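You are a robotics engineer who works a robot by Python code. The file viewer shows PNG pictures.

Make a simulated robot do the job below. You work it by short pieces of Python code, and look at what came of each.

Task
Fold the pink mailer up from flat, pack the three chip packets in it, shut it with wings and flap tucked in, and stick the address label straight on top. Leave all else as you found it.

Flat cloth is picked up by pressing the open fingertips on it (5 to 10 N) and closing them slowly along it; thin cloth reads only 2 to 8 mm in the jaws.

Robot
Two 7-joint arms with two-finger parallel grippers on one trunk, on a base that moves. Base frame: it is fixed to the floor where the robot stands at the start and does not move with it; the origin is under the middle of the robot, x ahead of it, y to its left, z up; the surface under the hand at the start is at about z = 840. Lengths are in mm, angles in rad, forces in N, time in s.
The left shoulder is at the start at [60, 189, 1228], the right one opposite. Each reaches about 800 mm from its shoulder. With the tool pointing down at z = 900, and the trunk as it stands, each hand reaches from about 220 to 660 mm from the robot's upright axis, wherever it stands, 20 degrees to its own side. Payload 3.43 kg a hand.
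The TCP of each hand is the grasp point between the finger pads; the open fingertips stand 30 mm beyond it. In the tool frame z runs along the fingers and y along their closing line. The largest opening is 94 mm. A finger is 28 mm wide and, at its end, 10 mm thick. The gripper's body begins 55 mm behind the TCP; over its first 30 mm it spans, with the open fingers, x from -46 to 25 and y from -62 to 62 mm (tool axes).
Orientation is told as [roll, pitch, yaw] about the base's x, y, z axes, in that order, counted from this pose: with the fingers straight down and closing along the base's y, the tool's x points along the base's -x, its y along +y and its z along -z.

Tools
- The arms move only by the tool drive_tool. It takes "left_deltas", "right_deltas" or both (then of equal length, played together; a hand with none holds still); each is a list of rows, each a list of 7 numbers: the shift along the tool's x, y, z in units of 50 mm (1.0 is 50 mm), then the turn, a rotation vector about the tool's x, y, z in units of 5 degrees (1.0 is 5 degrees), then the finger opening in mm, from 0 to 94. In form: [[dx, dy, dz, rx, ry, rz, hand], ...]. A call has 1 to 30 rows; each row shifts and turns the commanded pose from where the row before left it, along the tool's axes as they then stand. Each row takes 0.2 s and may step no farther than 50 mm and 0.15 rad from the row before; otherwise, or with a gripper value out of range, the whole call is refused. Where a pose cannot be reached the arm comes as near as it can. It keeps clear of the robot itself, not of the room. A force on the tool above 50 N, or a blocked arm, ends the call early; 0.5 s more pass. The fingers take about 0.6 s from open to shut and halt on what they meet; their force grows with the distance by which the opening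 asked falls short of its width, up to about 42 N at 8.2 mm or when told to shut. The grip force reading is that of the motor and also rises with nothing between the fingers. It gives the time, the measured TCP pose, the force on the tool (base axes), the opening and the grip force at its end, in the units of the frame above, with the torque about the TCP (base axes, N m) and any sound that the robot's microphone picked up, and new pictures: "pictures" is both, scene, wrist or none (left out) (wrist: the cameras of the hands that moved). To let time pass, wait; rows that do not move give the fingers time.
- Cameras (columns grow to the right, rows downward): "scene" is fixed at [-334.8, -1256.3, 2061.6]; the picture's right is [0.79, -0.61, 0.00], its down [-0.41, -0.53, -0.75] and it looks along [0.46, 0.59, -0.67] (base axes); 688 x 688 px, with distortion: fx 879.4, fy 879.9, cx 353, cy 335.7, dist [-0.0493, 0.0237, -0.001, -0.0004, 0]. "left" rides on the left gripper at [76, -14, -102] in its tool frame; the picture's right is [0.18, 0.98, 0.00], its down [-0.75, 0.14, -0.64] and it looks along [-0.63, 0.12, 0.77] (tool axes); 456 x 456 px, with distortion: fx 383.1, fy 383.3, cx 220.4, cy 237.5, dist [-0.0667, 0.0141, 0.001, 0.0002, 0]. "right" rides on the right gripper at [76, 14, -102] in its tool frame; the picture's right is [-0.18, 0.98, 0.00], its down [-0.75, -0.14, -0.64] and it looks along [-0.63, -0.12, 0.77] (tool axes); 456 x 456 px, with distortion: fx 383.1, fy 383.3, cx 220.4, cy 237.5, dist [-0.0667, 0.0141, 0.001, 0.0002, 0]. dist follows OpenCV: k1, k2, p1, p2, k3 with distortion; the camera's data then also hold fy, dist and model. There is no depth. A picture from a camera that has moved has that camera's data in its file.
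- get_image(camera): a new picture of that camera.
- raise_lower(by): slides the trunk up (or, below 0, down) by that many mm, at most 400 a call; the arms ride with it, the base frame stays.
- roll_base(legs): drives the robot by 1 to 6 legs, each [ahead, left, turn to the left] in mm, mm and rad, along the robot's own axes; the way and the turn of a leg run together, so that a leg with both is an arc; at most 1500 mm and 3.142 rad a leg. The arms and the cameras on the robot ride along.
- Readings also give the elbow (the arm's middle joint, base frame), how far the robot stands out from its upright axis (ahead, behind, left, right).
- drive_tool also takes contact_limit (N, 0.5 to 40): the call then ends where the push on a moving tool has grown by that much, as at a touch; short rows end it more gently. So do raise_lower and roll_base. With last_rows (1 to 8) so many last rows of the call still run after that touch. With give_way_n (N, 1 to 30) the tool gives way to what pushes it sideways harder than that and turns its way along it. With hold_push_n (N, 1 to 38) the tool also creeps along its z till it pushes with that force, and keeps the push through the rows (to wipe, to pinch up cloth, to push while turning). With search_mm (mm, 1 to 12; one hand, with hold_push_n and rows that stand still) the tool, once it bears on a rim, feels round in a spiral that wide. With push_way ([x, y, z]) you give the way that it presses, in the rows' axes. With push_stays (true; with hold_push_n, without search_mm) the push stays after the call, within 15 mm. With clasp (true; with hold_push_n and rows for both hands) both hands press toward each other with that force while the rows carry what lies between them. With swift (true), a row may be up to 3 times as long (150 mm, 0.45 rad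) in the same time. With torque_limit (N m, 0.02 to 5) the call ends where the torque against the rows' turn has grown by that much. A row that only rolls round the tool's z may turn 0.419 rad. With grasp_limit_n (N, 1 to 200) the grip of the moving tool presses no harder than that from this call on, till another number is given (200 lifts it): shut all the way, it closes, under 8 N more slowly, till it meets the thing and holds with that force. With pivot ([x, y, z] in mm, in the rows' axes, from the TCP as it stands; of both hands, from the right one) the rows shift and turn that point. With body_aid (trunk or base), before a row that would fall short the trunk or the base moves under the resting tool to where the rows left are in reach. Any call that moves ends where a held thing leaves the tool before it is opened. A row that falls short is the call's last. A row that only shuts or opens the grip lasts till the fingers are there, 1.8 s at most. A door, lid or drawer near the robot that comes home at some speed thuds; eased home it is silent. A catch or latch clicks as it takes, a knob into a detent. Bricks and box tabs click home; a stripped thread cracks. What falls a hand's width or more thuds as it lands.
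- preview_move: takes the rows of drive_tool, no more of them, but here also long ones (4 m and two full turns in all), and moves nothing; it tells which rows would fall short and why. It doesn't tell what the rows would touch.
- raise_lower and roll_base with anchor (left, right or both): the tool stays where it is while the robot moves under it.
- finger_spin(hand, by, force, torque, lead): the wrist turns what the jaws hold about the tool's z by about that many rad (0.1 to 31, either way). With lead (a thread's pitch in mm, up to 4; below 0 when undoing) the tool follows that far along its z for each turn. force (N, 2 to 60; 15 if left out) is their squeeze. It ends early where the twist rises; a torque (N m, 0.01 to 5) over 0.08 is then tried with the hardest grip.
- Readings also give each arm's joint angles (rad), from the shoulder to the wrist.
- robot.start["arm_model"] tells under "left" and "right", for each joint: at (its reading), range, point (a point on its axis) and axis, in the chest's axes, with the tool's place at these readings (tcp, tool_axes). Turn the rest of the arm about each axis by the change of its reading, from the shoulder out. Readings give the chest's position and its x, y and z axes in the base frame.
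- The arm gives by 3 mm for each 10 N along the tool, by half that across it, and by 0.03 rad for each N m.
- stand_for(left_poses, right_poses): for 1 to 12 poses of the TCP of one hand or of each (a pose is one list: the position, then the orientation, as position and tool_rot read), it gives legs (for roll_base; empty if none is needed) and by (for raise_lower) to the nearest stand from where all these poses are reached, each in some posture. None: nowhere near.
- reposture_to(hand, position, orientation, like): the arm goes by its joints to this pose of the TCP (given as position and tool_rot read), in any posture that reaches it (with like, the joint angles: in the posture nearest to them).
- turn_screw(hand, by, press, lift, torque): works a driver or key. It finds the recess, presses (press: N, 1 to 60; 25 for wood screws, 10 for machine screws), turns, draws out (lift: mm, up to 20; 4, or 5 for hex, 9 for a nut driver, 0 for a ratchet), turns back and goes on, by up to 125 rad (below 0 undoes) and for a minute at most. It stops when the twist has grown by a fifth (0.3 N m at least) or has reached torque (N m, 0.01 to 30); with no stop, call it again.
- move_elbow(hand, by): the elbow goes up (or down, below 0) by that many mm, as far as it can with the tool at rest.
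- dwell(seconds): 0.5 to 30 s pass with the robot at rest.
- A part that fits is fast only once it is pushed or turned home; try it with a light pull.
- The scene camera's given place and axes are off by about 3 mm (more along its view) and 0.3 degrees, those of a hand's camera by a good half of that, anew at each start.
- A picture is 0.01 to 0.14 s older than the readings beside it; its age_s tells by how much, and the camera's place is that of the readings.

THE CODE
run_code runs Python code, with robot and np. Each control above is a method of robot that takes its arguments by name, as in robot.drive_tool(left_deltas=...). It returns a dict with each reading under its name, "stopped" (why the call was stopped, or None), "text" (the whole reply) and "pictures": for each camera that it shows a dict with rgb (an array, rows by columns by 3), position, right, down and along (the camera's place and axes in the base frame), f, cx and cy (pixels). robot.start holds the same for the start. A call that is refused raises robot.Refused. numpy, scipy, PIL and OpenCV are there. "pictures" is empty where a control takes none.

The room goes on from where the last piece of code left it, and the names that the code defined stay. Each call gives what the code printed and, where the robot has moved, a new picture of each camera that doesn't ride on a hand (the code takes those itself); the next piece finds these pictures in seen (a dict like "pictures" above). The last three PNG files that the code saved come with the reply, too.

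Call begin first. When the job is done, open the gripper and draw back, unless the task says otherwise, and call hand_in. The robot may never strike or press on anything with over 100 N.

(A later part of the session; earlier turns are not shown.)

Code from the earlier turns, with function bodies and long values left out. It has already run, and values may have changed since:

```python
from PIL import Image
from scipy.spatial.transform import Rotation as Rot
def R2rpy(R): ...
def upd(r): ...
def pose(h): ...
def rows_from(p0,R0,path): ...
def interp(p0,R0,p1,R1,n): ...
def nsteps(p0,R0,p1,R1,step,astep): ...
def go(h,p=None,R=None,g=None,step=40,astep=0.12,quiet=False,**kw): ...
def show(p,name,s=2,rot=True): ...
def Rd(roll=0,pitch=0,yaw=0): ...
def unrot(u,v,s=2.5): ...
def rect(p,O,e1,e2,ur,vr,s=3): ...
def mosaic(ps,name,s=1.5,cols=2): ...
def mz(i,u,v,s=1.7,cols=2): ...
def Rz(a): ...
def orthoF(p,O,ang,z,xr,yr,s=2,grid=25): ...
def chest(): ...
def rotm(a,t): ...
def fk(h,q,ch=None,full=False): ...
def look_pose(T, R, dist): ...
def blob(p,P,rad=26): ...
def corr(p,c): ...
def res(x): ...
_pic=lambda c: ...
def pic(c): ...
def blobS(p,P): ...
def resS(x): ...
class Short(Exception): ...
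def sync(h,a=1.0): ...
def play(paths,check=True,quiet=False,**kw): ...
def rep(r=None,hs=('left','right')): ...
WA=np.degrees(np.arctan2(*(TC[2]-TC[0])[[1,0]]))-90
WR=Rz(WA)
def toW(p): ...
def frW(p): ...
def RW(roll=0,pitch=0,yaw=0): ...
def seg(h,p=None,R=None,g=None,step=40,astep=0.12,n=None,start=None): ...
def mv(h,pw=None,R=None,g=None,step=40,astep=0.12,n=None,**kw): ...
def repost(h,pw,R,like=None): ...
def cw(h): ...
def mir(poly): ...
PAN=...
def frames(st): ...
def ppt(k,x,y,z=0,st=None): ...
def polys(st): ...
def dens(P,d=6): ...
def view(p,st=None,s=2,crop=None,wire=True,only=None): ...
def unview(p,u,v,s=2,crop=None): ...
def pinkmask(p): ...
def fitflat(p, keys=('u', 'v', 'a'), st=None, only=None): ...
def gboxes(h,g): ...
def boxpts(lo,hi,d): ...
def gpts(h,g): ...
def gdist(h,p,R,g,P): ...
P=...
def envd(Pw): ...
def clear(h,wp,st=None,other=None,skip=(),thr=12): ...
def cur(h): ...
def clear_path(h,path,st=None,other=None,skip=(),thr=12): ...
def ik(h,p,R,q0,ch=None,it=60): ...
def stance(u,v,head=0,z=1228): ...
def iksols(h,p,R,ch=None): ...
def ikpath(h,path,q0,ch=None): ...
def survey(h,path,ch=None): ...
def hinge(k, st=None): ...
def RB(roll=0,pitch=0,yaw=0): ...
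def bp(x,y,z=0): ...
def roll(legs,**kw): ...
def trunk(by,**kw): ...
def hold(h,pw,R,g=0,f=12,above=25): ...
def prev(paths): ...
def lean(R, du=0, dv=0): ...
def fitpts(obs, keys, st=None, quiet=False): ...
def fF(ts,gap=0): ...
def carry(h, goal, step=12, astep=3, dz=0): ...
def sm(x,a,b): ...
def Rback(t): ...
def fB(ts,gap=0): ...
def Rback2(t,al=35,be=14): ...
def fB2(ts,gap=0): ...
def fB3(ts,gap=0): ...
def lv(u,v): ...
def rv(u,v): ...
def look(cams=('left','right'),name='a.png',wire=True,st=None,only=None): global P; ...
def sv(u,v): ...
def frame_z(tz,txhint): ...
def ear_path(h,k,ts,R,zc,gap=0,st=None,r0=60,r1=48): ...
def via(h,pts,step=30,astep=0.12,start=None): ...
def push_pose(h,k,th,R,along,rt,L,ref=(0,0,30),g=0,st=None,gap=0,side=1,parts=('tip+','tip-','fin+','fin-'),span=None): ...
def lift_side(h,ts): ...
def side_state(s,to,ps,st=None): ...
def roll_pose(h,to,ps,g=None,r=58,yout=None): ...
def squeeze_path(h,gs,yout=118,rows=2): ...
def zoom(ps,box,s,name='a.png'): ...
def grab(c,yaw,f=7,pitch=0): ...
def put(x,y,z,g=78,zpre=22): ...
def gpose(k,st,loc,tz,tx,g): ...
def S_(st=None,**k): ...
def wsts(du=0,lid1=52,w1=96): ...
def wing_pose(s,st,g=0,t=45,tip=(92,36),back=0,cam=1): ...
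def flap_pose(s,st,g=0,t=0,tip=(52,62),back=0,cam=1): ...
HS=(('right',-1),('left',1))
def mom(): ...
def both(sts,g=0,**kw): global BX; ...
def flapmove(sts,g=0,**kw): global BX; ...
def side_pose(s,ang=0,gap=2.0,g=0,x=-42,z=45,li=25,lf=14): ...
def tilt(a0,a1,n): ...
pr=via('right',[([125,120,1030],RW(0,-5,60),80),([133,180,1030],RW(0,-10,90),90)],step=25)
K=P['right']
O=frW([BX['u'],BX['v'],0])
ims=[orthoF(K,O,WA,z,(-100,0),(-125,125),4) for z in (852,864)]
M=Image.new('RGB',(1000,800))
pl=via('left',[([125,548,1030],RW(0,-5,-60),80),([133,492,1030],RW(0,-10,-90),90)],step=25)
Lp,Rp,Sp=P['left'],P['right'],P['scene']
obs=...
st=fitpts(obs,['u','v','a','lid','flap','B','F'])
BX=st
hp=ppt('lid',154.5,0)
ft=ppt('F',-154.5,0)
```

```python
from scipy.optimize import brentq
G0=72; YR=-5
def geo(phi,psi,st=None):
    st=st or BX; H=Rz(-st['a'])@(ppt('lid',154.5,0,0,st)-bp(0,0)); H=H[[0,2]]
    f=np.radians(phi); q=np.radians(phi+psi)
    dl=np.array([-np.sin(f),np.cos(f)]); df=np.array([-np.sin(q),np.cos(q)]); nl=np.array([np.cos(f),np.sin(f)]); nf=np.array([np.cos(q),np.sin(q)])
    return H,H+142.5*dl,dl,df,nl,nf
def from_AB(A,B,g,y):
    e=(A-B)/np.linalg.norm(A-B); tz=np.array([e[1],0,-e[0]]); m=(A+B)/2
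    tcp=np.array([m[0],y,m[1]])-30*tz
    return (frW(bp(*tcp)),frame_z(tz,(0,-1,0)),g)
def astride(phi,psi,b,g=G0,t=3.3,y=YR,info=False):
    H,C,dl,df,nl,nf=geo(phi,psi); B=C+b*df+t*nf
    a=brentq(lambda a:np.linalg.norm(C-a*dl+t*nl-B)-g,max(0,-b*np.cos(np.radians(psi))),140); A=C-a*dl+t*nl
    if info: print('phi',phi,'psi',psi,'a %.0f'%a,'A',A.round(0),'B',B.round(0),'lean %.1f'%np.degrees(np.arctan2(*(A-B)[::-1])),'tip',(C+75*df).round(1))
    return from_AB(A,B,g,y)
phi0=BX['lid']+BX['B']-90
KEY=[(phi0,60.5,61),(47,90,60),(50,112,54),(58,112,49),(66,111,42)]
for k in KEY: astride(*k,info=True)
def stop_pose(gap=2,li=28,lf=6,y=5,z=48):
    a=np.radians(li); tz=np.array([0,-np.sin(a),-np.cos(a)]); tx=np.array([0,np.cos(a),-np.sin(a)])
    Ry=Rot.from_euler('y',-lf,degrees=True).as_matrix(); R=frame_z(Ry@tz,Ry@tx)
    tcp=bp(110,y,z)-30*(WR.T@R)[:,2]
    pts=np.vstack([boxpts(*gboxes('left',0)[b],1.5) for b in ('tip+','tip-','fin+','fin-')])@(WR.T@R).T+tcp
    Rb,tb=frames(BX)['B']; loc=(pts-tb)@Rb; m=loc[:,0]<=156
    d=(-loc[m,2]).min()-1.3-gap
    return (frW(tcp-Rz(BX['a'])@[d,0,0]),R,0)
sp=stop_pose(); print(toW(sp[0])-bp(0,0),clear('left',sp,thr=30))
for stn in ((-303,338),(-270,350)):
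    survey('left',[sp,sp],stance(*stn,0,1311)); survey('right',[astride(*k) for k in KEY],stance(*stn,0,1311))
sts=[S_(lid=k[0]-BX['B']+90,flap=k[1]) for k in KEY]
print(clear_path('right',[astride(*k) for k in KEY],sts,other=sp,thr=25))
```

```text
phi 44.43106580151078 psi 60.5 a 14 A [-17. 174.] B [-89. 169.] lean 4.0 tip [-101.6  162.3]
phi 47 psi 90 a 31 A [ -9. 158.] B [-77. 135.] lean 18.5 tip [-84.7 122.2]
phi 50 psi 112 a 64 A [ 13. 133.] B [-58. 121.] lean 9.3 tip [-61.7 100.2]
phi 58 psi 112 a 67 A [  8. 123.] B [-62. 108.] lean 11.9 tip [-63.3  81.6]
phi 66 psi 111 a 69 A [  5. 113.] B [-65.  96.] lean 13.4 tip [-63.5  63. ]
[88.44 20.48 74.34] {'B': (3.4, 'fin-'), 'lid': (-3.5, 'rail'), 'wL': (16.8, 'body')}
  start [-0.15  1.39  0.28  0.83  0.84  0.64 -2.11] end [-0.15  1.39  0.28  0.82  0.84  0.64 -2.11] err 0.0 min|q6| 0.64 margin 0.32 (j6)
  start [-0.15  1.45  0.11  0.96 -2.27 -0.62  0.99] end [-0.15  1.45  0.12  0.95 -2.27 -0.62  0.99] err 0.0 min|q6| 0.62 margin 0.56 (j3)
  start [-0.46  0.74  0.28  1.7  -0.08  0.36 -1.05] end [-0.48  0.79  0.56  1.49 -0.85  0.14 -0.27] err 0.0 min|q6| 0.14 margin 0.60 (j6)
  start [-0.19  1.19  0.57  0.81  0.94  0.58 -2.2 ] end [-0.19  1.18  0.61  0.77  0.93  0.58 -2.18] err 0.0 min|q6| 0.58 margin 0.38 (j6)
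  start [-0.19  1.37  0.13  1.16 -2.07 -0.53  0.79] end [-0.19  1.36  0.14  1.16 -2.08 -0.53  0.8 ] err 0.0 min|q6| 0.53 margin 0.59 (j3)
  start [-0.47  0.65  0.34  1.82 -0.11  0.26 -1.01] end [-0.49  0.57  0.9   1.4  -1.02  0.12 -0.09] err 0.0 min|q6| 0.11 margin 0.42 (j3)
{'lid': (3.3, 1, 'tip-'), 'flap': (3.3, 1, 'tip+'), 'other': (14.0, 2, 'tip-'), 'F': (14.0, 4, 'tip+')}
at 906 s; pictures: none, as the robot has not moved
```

```python
for li,lf,y,z in ((20,0,15,60),(20,3,15,64),(25,0,15,66),(15,0,20,60)):
    sp=stop_pose(2,li,lf,y,z); print(li,lf,y,z,(toW(sp[0])-bp(0,0)).round(1),clear('left',sp,thr=20),clear_path('right',[astride(*k) for k in KEY],sts,other=sp,thr=25,skip=tuple(PAN)))
    survey('left',[sp,sp],stance(-303,338,0,1311))
```

```text
20 0 15 60 [84.7 26.6 88.2] {'B': (3.2, 'fin-'), 'lid': (3.2, 'fin-')} {'other': (16.5, 2, 'tip-')}
  start [-0.19  1.42  0.13  0.87  0.53  0.72 -1.77] end [-0.19  1.42  0.13  0.87  0.53  0.72 -1.77] err 0.0 min|q6| 0.72 margin 0.24 (j6)
  start [-0.19  1.43  0.1   0.89 -2.61 -0.72  1.37] end [-0.19  1.43  0.11  0.88 -2.61 -0.72  1.37] err 0.0 min|q6| 0.72 margin 0.25 (j5)
20 3 15 64 [82.9 26.6 92.2] {'B': (3.3, 'tip-'), 'lid': (3.3, 'tip-')} {'other': (12.4, 2, 'tip-')}
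  start [-0.19  1.35  0.19  0.93  0.58  0.63 -1.84] end [-0.19  1.34  0.2   0.93  0.58  0.63 -1.84] err 0.0 min|q6| 0.63 margin 0.33 (j6)
  start [-0.19  1.38  0.1   1.   -2.55 -0.62  1.28] end [-0.19  1.38  0.11  0.99 -2.55 -0.62  1.29] err 0.0 min|q6| 0.62 margin 0.31 (j5)
25 0 15 66 [84.5 29.  93.2] {'B': (3.4, 'tip-'), 'lid': (4.3, 'tip-')} {'other': (21.1, 2, 'fin-')}
  start [-0.15  1.41  0.15  0.88  0.66  0.75 -1.91] end [-0.15  1.4   0.16  0.87  0.66  0.75 -1.91] err 0.0 min|q6| 0.75 margin 0.21 (j6)
  start [-0.15  1.42  0.11  0.91 -2.48 -0.74  1.23] end [-0.15  1.42  0.11  0.91 -2.48 -0.74  1.23] err 0.0 min|q6| 0.74 margin 0.39 (j5)
15 0 20 60 [84.6 29.1 89. ] {'B': (3.5, 'tip-'), 'lid': (4.2, 'fin-')} {'other': (13.8, 2, 'fin-')}
  start [-0.21  1.42  0.11  0.87  0.39  0.72 -1.64] end [-0.21  1.42  0.11  0.87  0.39  0.72 -1.64] err 0.0 min|q6| 0.72 margin 0.24 (j6)
  start [-0.21  1.42  0.11  0.88 -2.75 -0.72  1.5 ] end [-0.21  1.42  0.11  0.87 -2.75 -0.72  1.5 ] err 0.0 min|q6| 0.72 margin 0.11 (j5)
at 906 s; pictures: none, as the robot has not moved
```

```python
sp=stop_pose(2.0,25,0,15,63); sw=toW(sp[0]); print(clear('left',sp,thr=20))
pl=via('left',[([200,530,1040],sp[1],0),(sw+[14,130,80],sp[1],0),(sw+[14,0,45],sp[1],0),(sw+[10,0,0],sp[1],0)],step=25)
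a0=astride(*KEY[0]); aw=toW(a0[0])
pr=via('right',[([131,180,1090],a0[1],G0),(aw+[0,0,45],a0[1],G0),(aw+[0,0,12],a0[1],G0)],step=25)
print(clear_path('left',pl,other=pr,thr=20),clear_path('right',pr,other=pl,thr=20))
play({'left':pl,'right':pr})
mv('left',sw,step=2.5,contact_limit=3)
def dense(keys,n):
    out=[]
    for k0,k1,m in zip(keys[:-1],keys[1:],n): out+=[tuple(np.array(k0)+(np.array(k1)-k0)*f) for f in np.linspace(0,1,m+1)[1:]]
    return out
prev({'right':[a0]+[astride(*k) for k in dense(KEY,(6,6,3,3))]})
look()
```

```text
{'B': (3.5, 'tip-'), 'lid': (3.4, 'fin-')}
{'B': (11.2, 15, 'fin-'), 'lid': (11.2, 15, 'fin-')} {'lid': (11.8, 10, 'tip-'), 'flap': (12.8, 10, 'tip-')}
l W [279.3 363.7 933. ] rpyW [  0.2 -25.3 -89. ] F [ 1.2 -0.  -1. ] w 0.0 q [-0.14  1.35  0.4   0.61  0.62  0.81 -1.85]
r W [ 129.2  329.4 1054.5] rpyW [-4.2 -0.4 91. ] F [ 0.2  0.  -0.3] w 72.1 q [-0.47  0.58  0.52  1.58 -0.07  0.39 -1.06]
l W [270.4 362.3 935. ] rpyW [  0.2 -25.3 -89. ] F [-0.4  0.5 -0.4] w 0.0 q [-0.14  1.28  0.47  0.66  0.65  0.76 -1.89]
every row is in reach
at 911 s; pictures: scene, a.png, w_a.png
```

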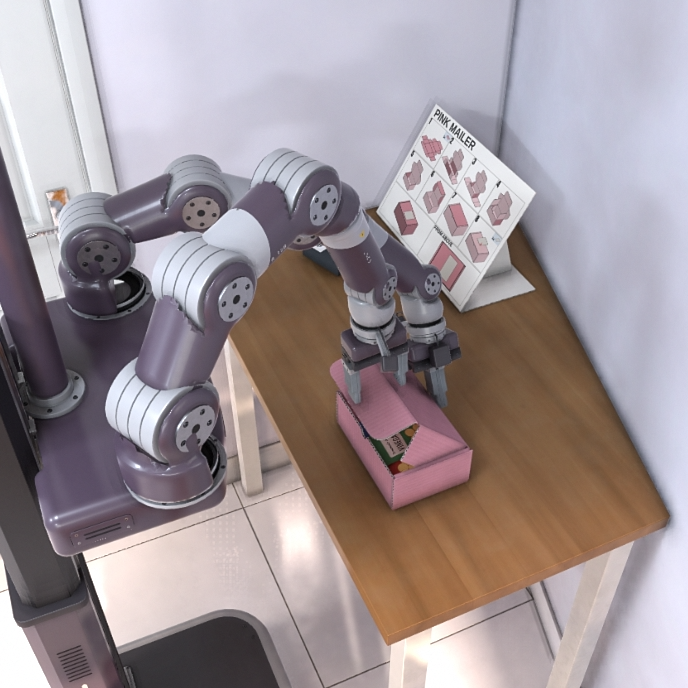

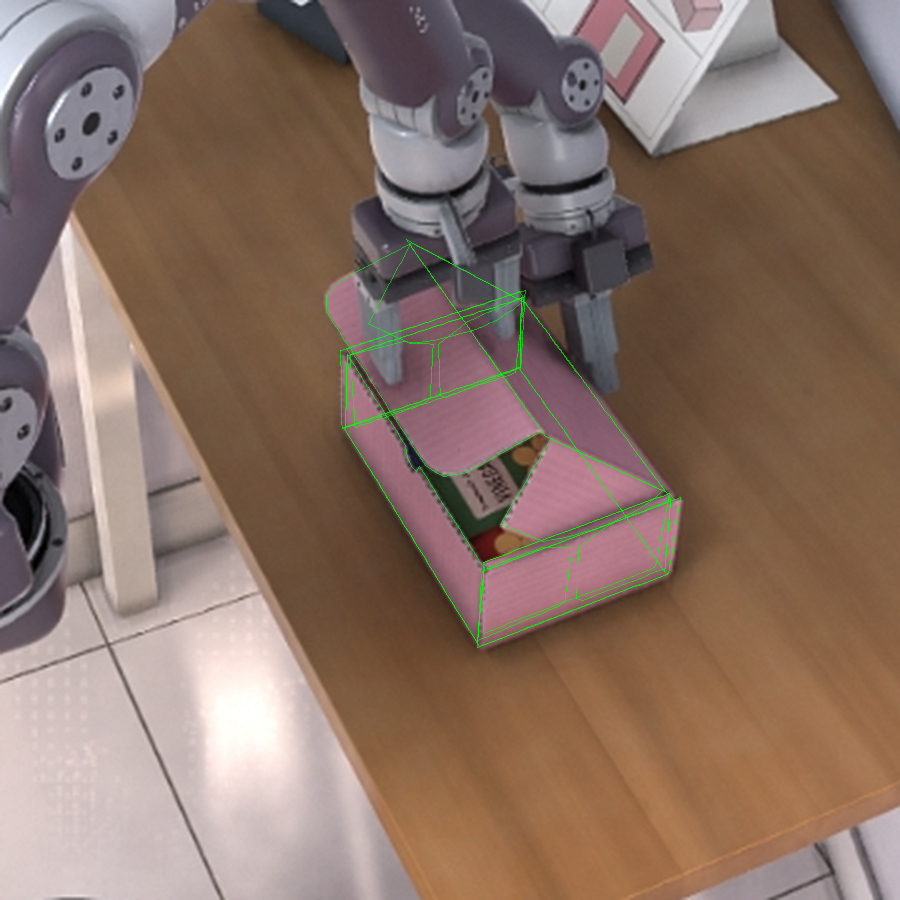

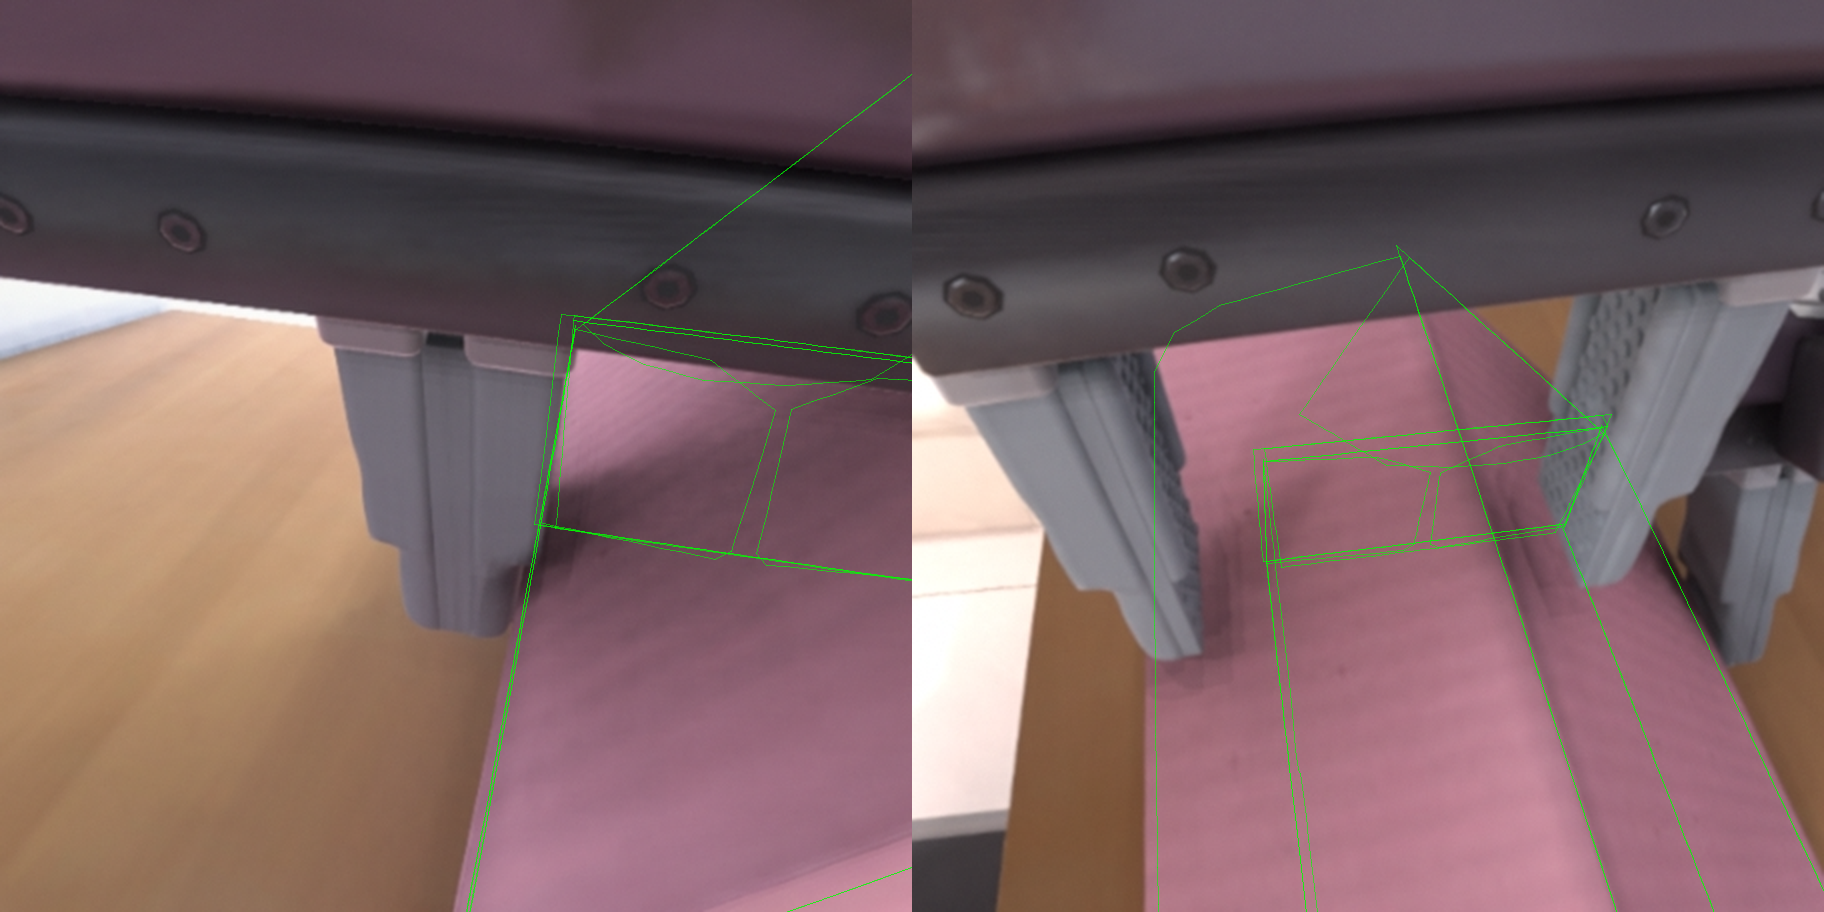

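```python
def go(keys,**kw):
    global BX
    pa=[astride(*k) for k in keys]
    r=play({'right':pa+[pa[-1]]*2},**kw); rep(None,('left',))
    if not r['stopped']: BX=S_(lid=keys[-1][0]-BX['B']+90,flap=keys[-1][1])
    return r
play({'right':seg('right',*a0,step=4)},quiet=True)
r=go(dense(KEY[:2],(14,)),contact_limit=12)
look()
```

```text
r W [ 131.3  328.7 1017.5] rpyW [-18.4  -0.2  90.9] F [-2.1  0.1  1.5] w 72.3 q [-0.53  0.34  1.12  1.27 -0.88  0.2  -0.21]
l W [270.3 362.4 935.1] rpyW [  0.3 -25.2 -88.9] F [ 1.2 -0.5  0.8] w 0.0 q [-0.14  1.28  0.46  0.66  0.65  0.77 -1.89]
at 916 s; pictures: scene, a.png, w_a.png
```

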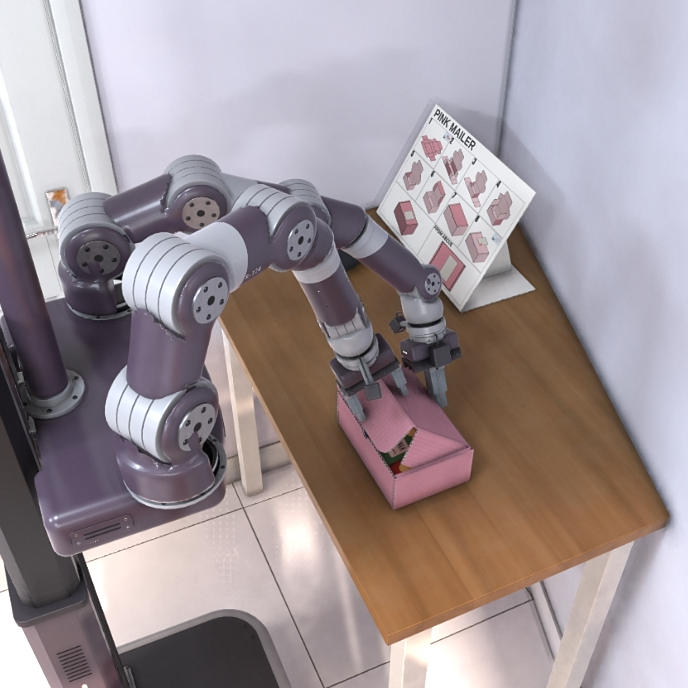

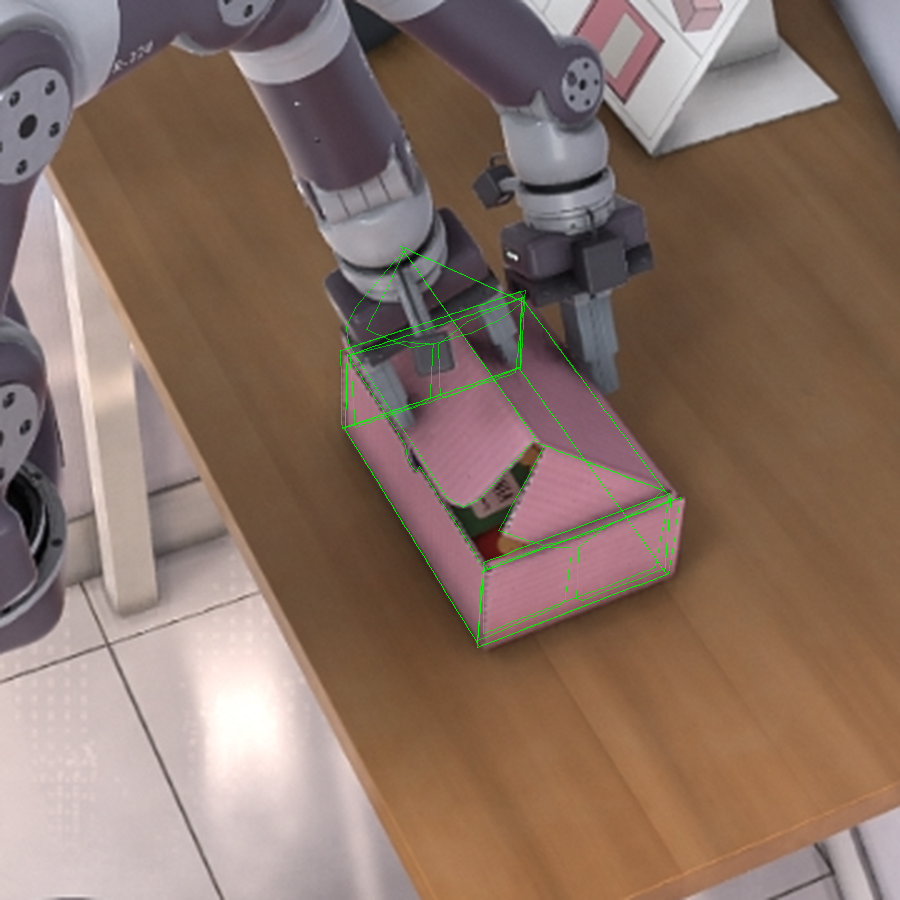

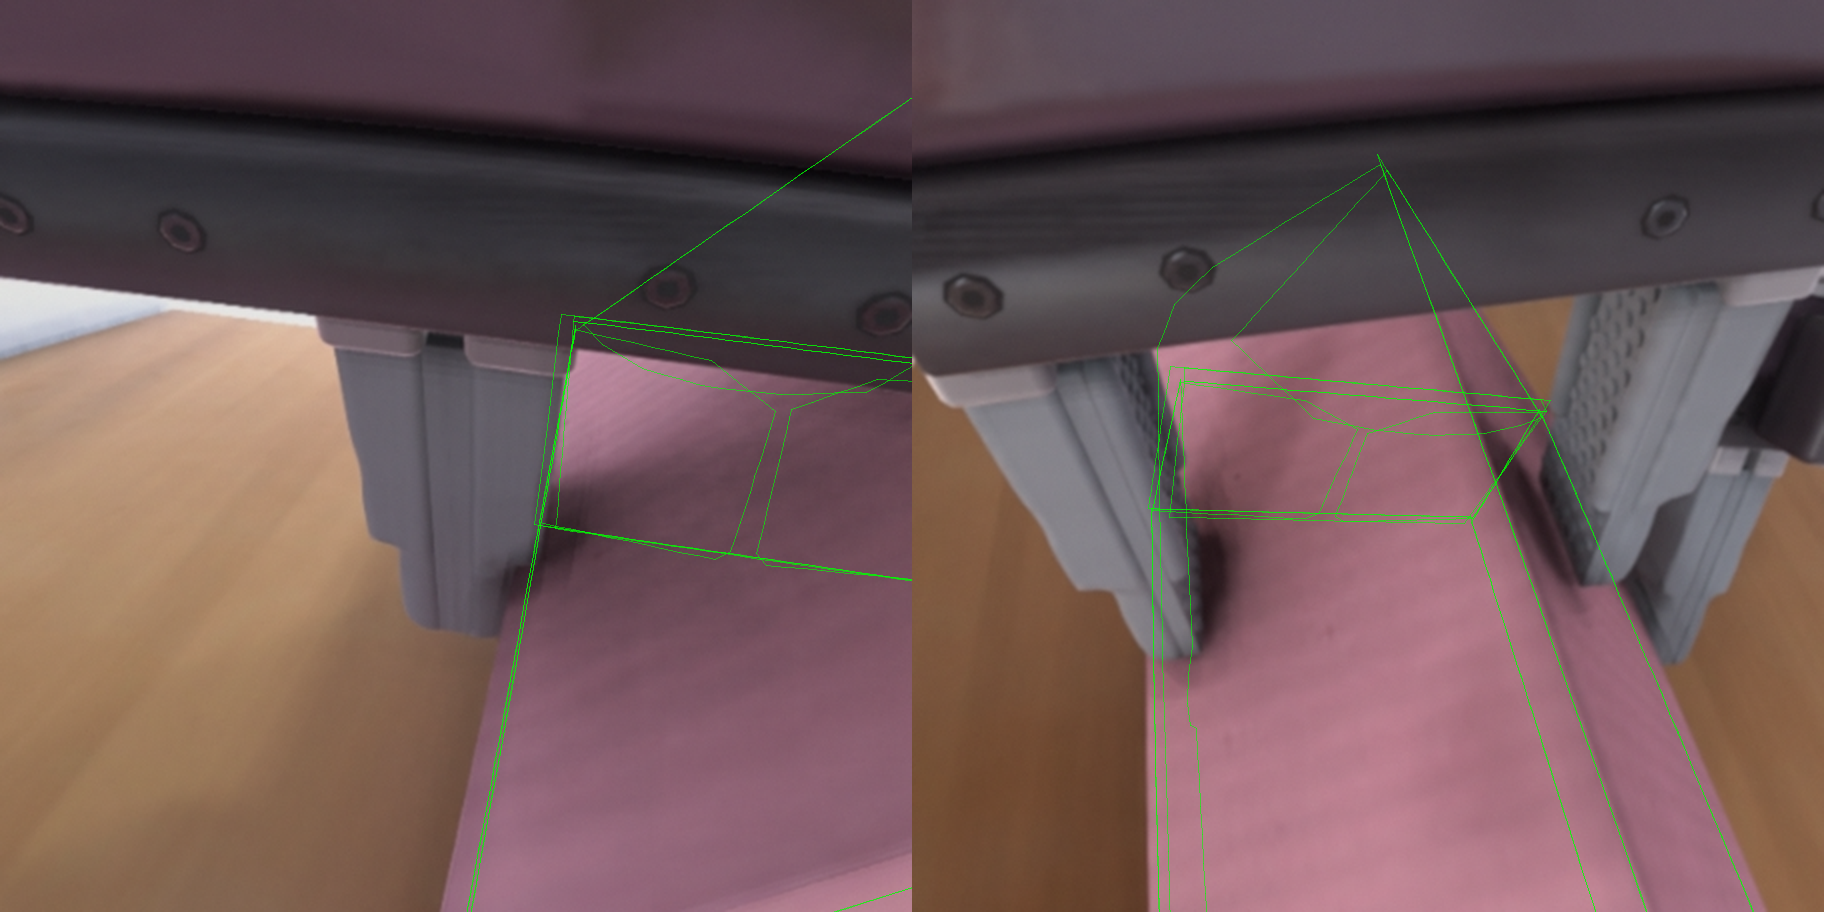

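```python
BX['u']+=2.3
r=go(dense([(47,90,60),(50,111,54),(54,111,52)],(12,3)),contact_limit=12)
look()
zoom([P['scene']],(320,380,480,520),6,'z.png')
```

```text
r W [154.1 329.5 994.5] rpyW [-11.6  -0.1  91. ] F [-1.4  0.4  3.2] w 72.2 q [-0.48  0.73  0.6   1.46 -0.47  0.2  -0.66]
l W [270.4 362.4 935.1] rpyW [  0.3 -25.2 -89. ] F [2.2 0.6 0.4] w 0.0 q [-0.14  1.28  0.47  0.66  0.65  0.76 -1.89]
at 919 s; pictures: scene, a.png, w_a.png, z.png
```

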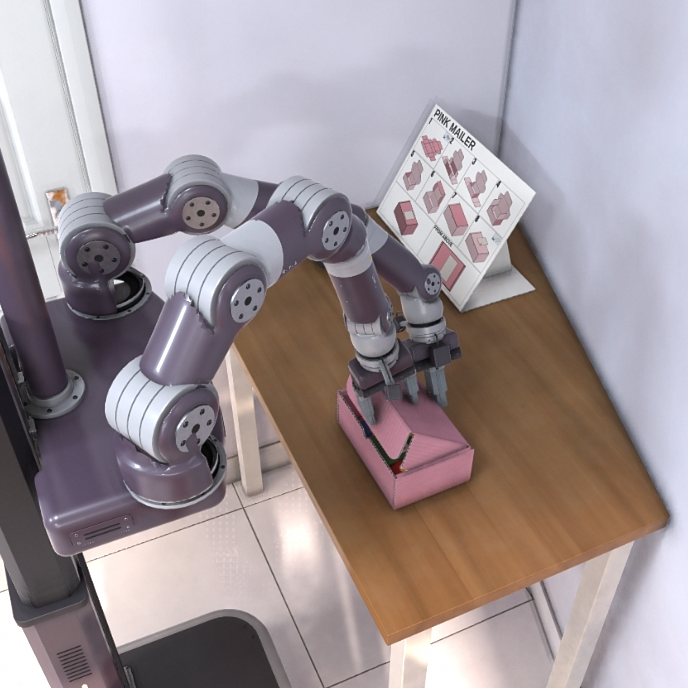

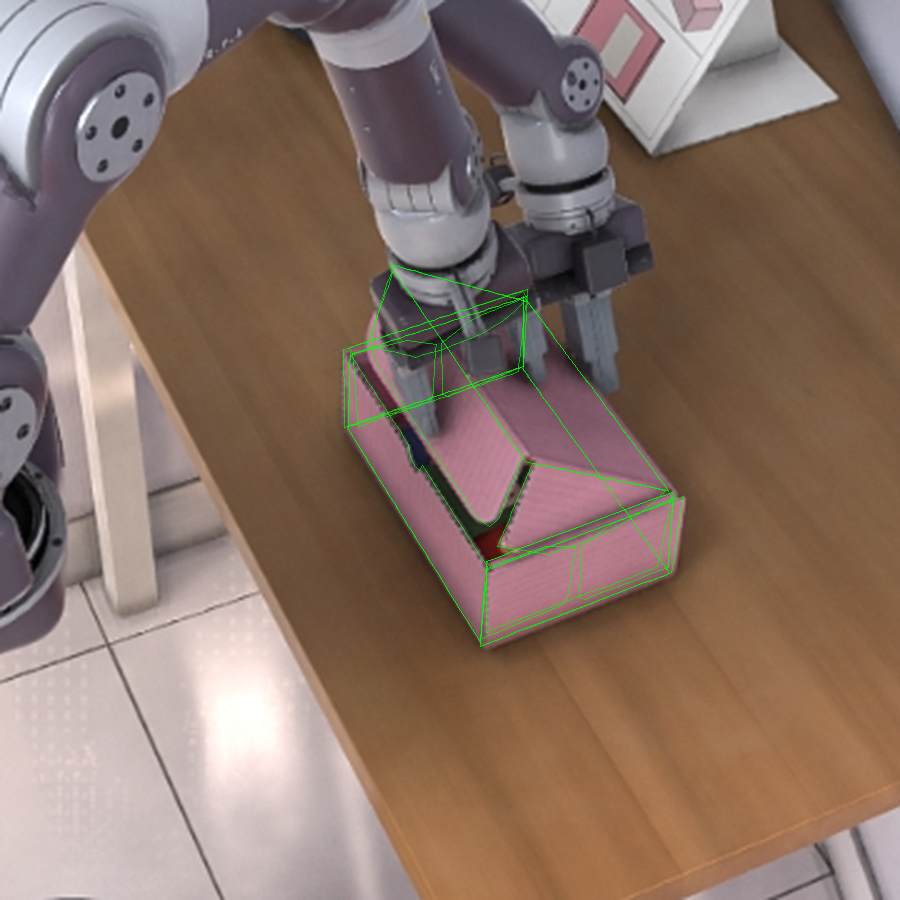

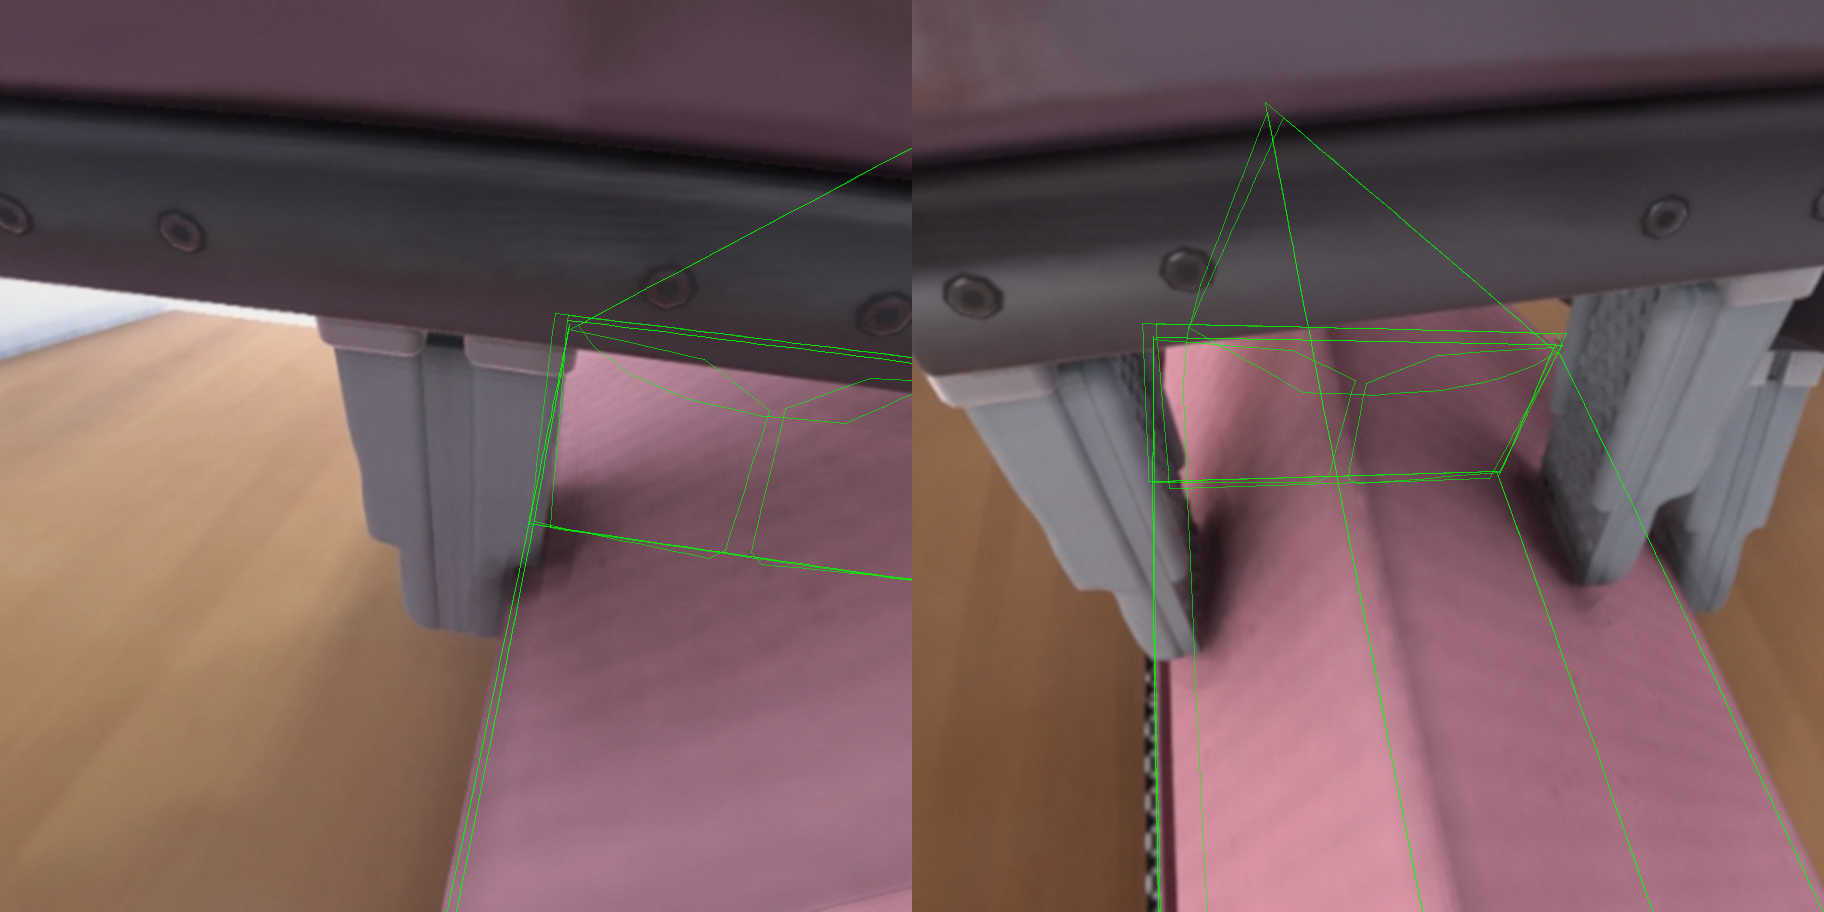

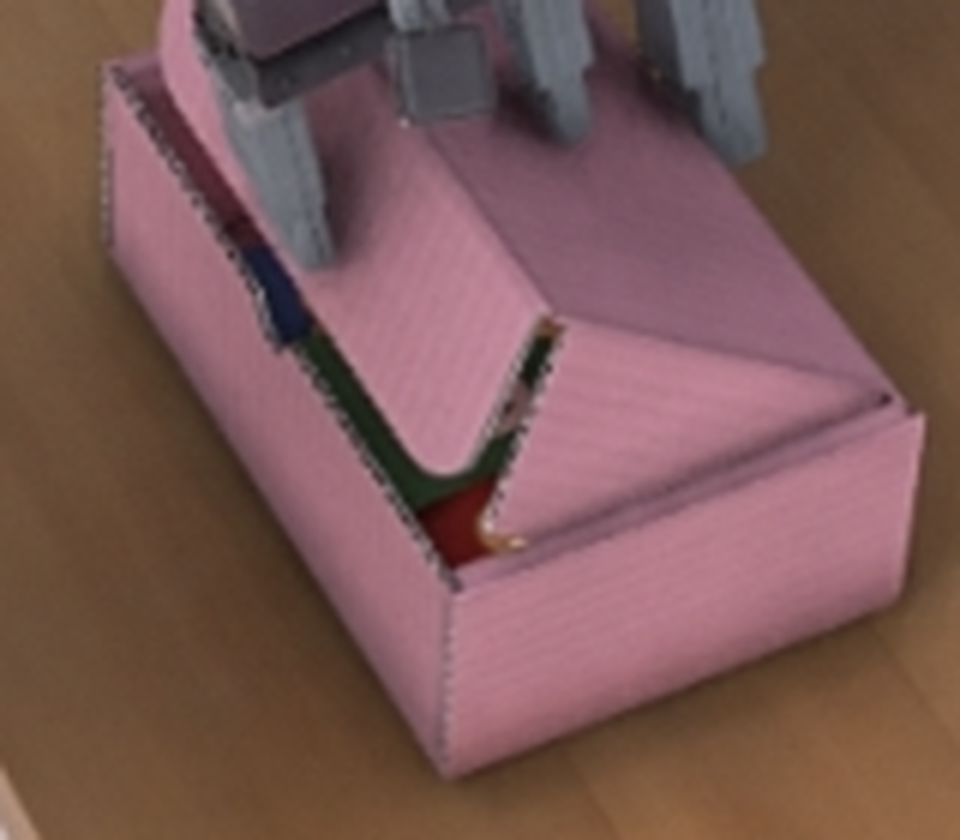

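```python
r=go(dense([(54,111,52),(57,112,50),(66,111.5,42)],(3,9)),contact_limit=6)
look()
zoom([P['scene']],(320,380,480,520),6,'z.png')
```

```text
r W [150.6 328.4 978.9] rpyW [-13.5   0.1  91. ] F [-2.8  1.7  3.5] w 72.1 q [-0.49  0.68  0.78  1.33 -0.67  0.17 -0.46]
l W [270.3 362.5 935.1] rpyW [  0.3 -25.3 -88.9] F [ 1.5 -0.6  0.9] w 0.0 q [-0.14  1.28  0.46  0.66  0.65  0.77 -1.89]
at 922 s; pictures: scene, a.png, w_a.png, z.png
```

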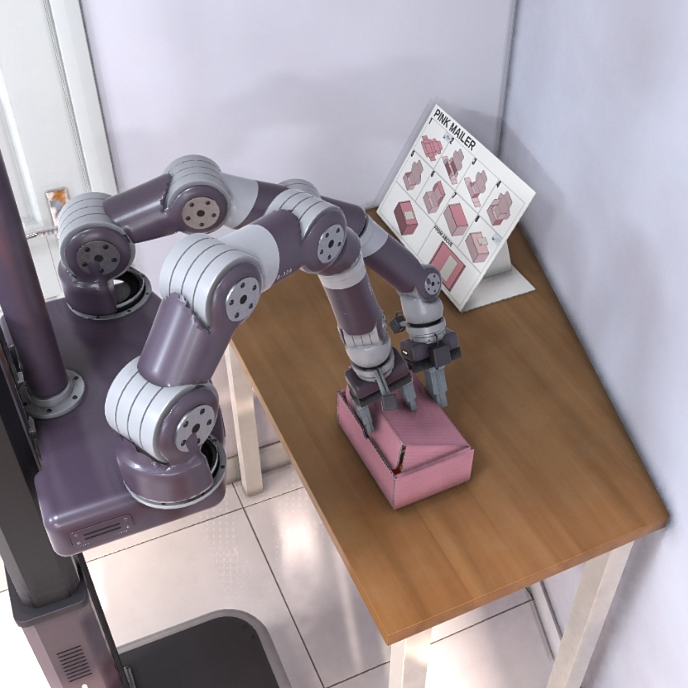

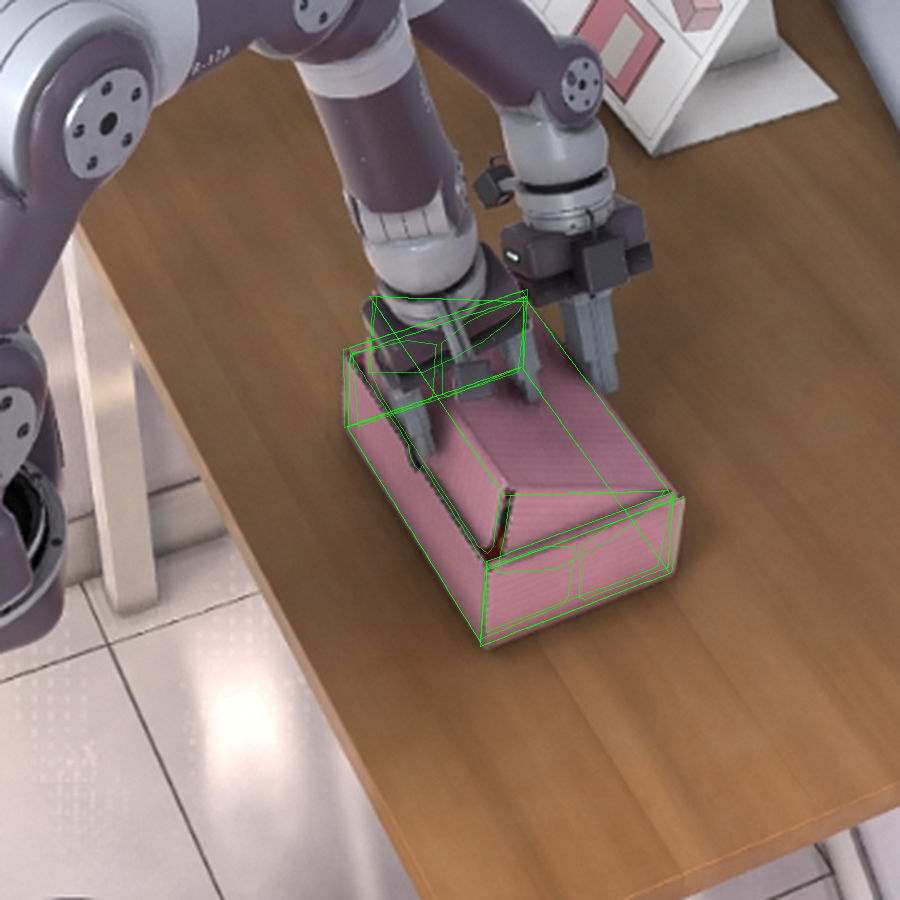

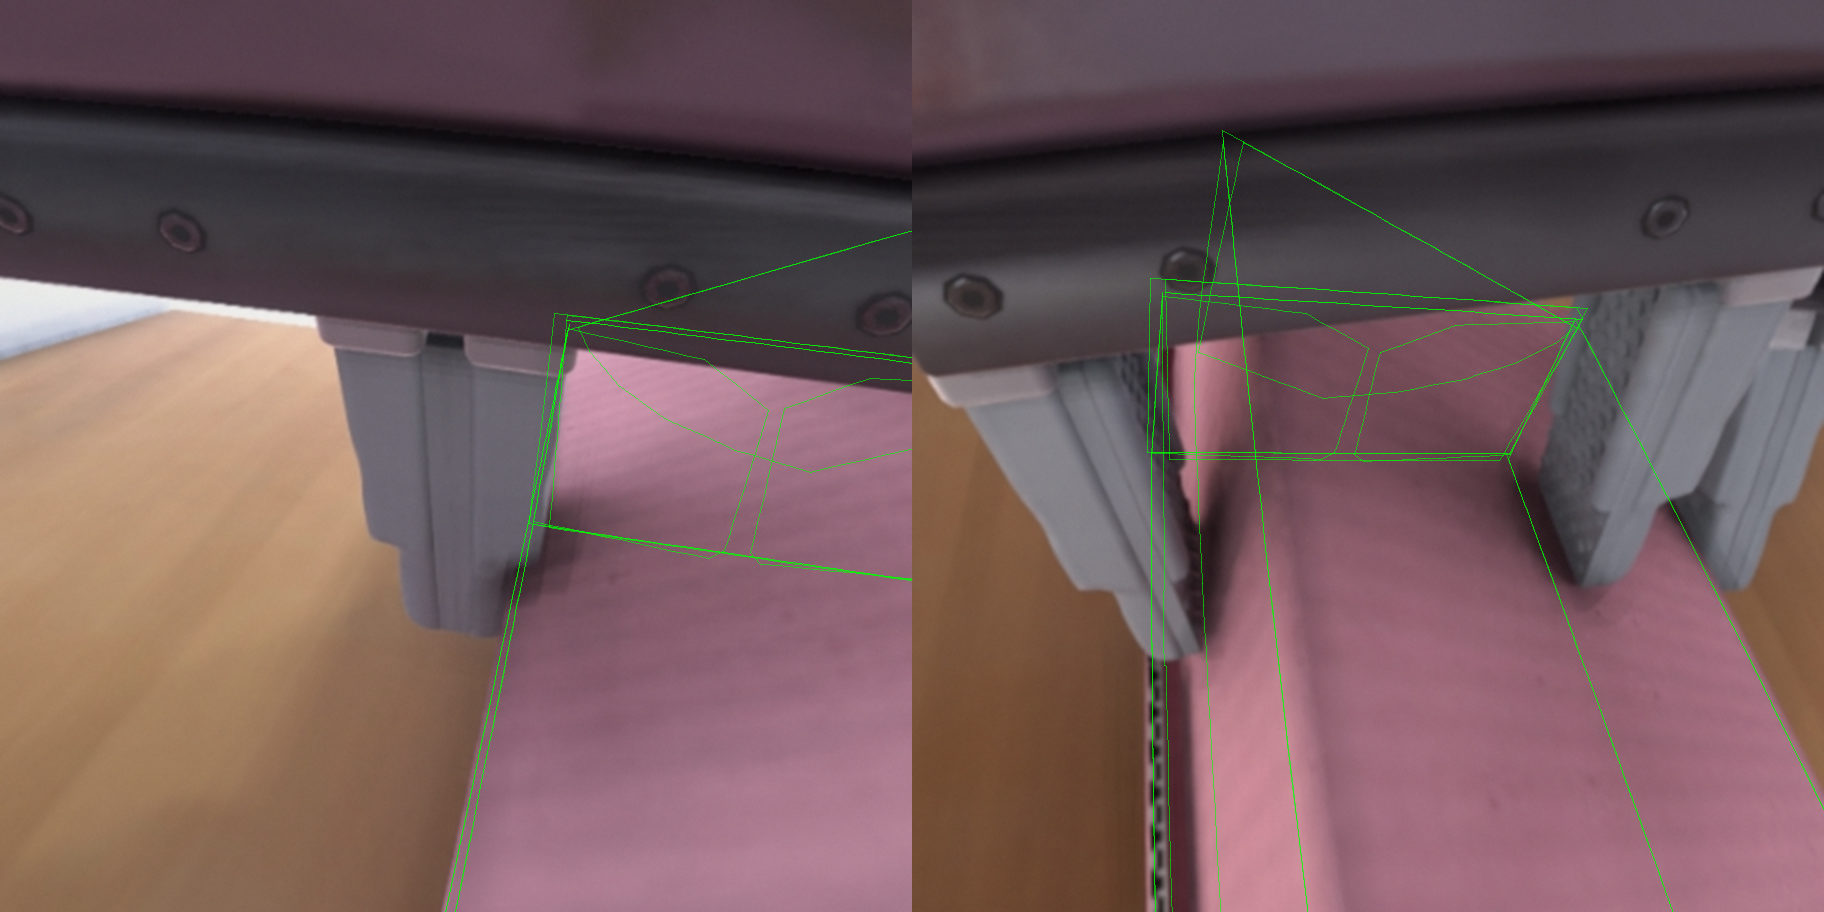

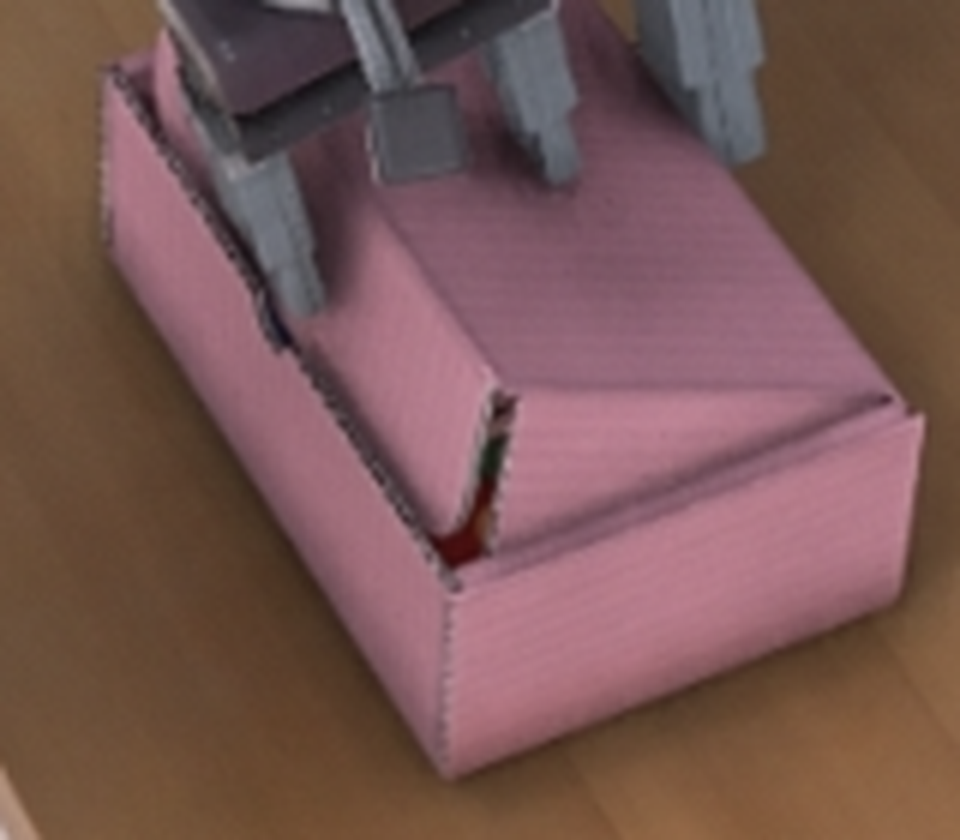

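```python
def pushA(phi,r,lam,g=G0,t=3.3,y=YR):
    H,C,dl,df,nl,nf=geo(phi,100); A=H+r*dl+t*nl; l=np.radians(lam)
    return from_AB(A,A-g*np.array([np.cos(l),np.sin(l)]),g,y)
print((toW(pushA(66,73.5,13.5)[0])-cw('right')).round(1))
ks=dense([(66,73.5,13.5),(68,77,2),(80,86,-2)],(6,8))
pa=[pushA(*k) for k in ks]
print(clear_path('right',pa,[S_(lid=k[0]-BX['B']+90,flap=173-k[0]) for k in ks],other=cur('left'),thr=15))
r=play({'right':pa+[pa[-1]]*2},contact_limit=10); rep(None,('left',))
BX=S_(lid=80-BX['B']+90,flap=96)
look()
zoom([P['scene']],(320,380,480,520),6,'z.png')
```

```text
[-0.7 -0.   0.1]
{'lid': (3.3, 3, 'tip-'), 'flap': (1.9, 0, 'tip+'), 'other': (24.1, 5, 'fin-')}
r W [137.8 329.9 972.9] rpyW [ 1.9 -0.1 90.7] F [1.3 0.2 2.6] w 71.9 q [-0.45  0.93  0.37  1.45  0.03  0.42 -1.17]
l W [270.1 362.2 934.7] rpyW [  0.3 -25.2 -89. ] F [ 0.8 -0.  -0.3] w 0.0 q [-0.14  1.28  0.47  0.66  0.65  0.76 -1.89]
at 926 s; pictures: scene, a.png, w_a.png, z.png
```

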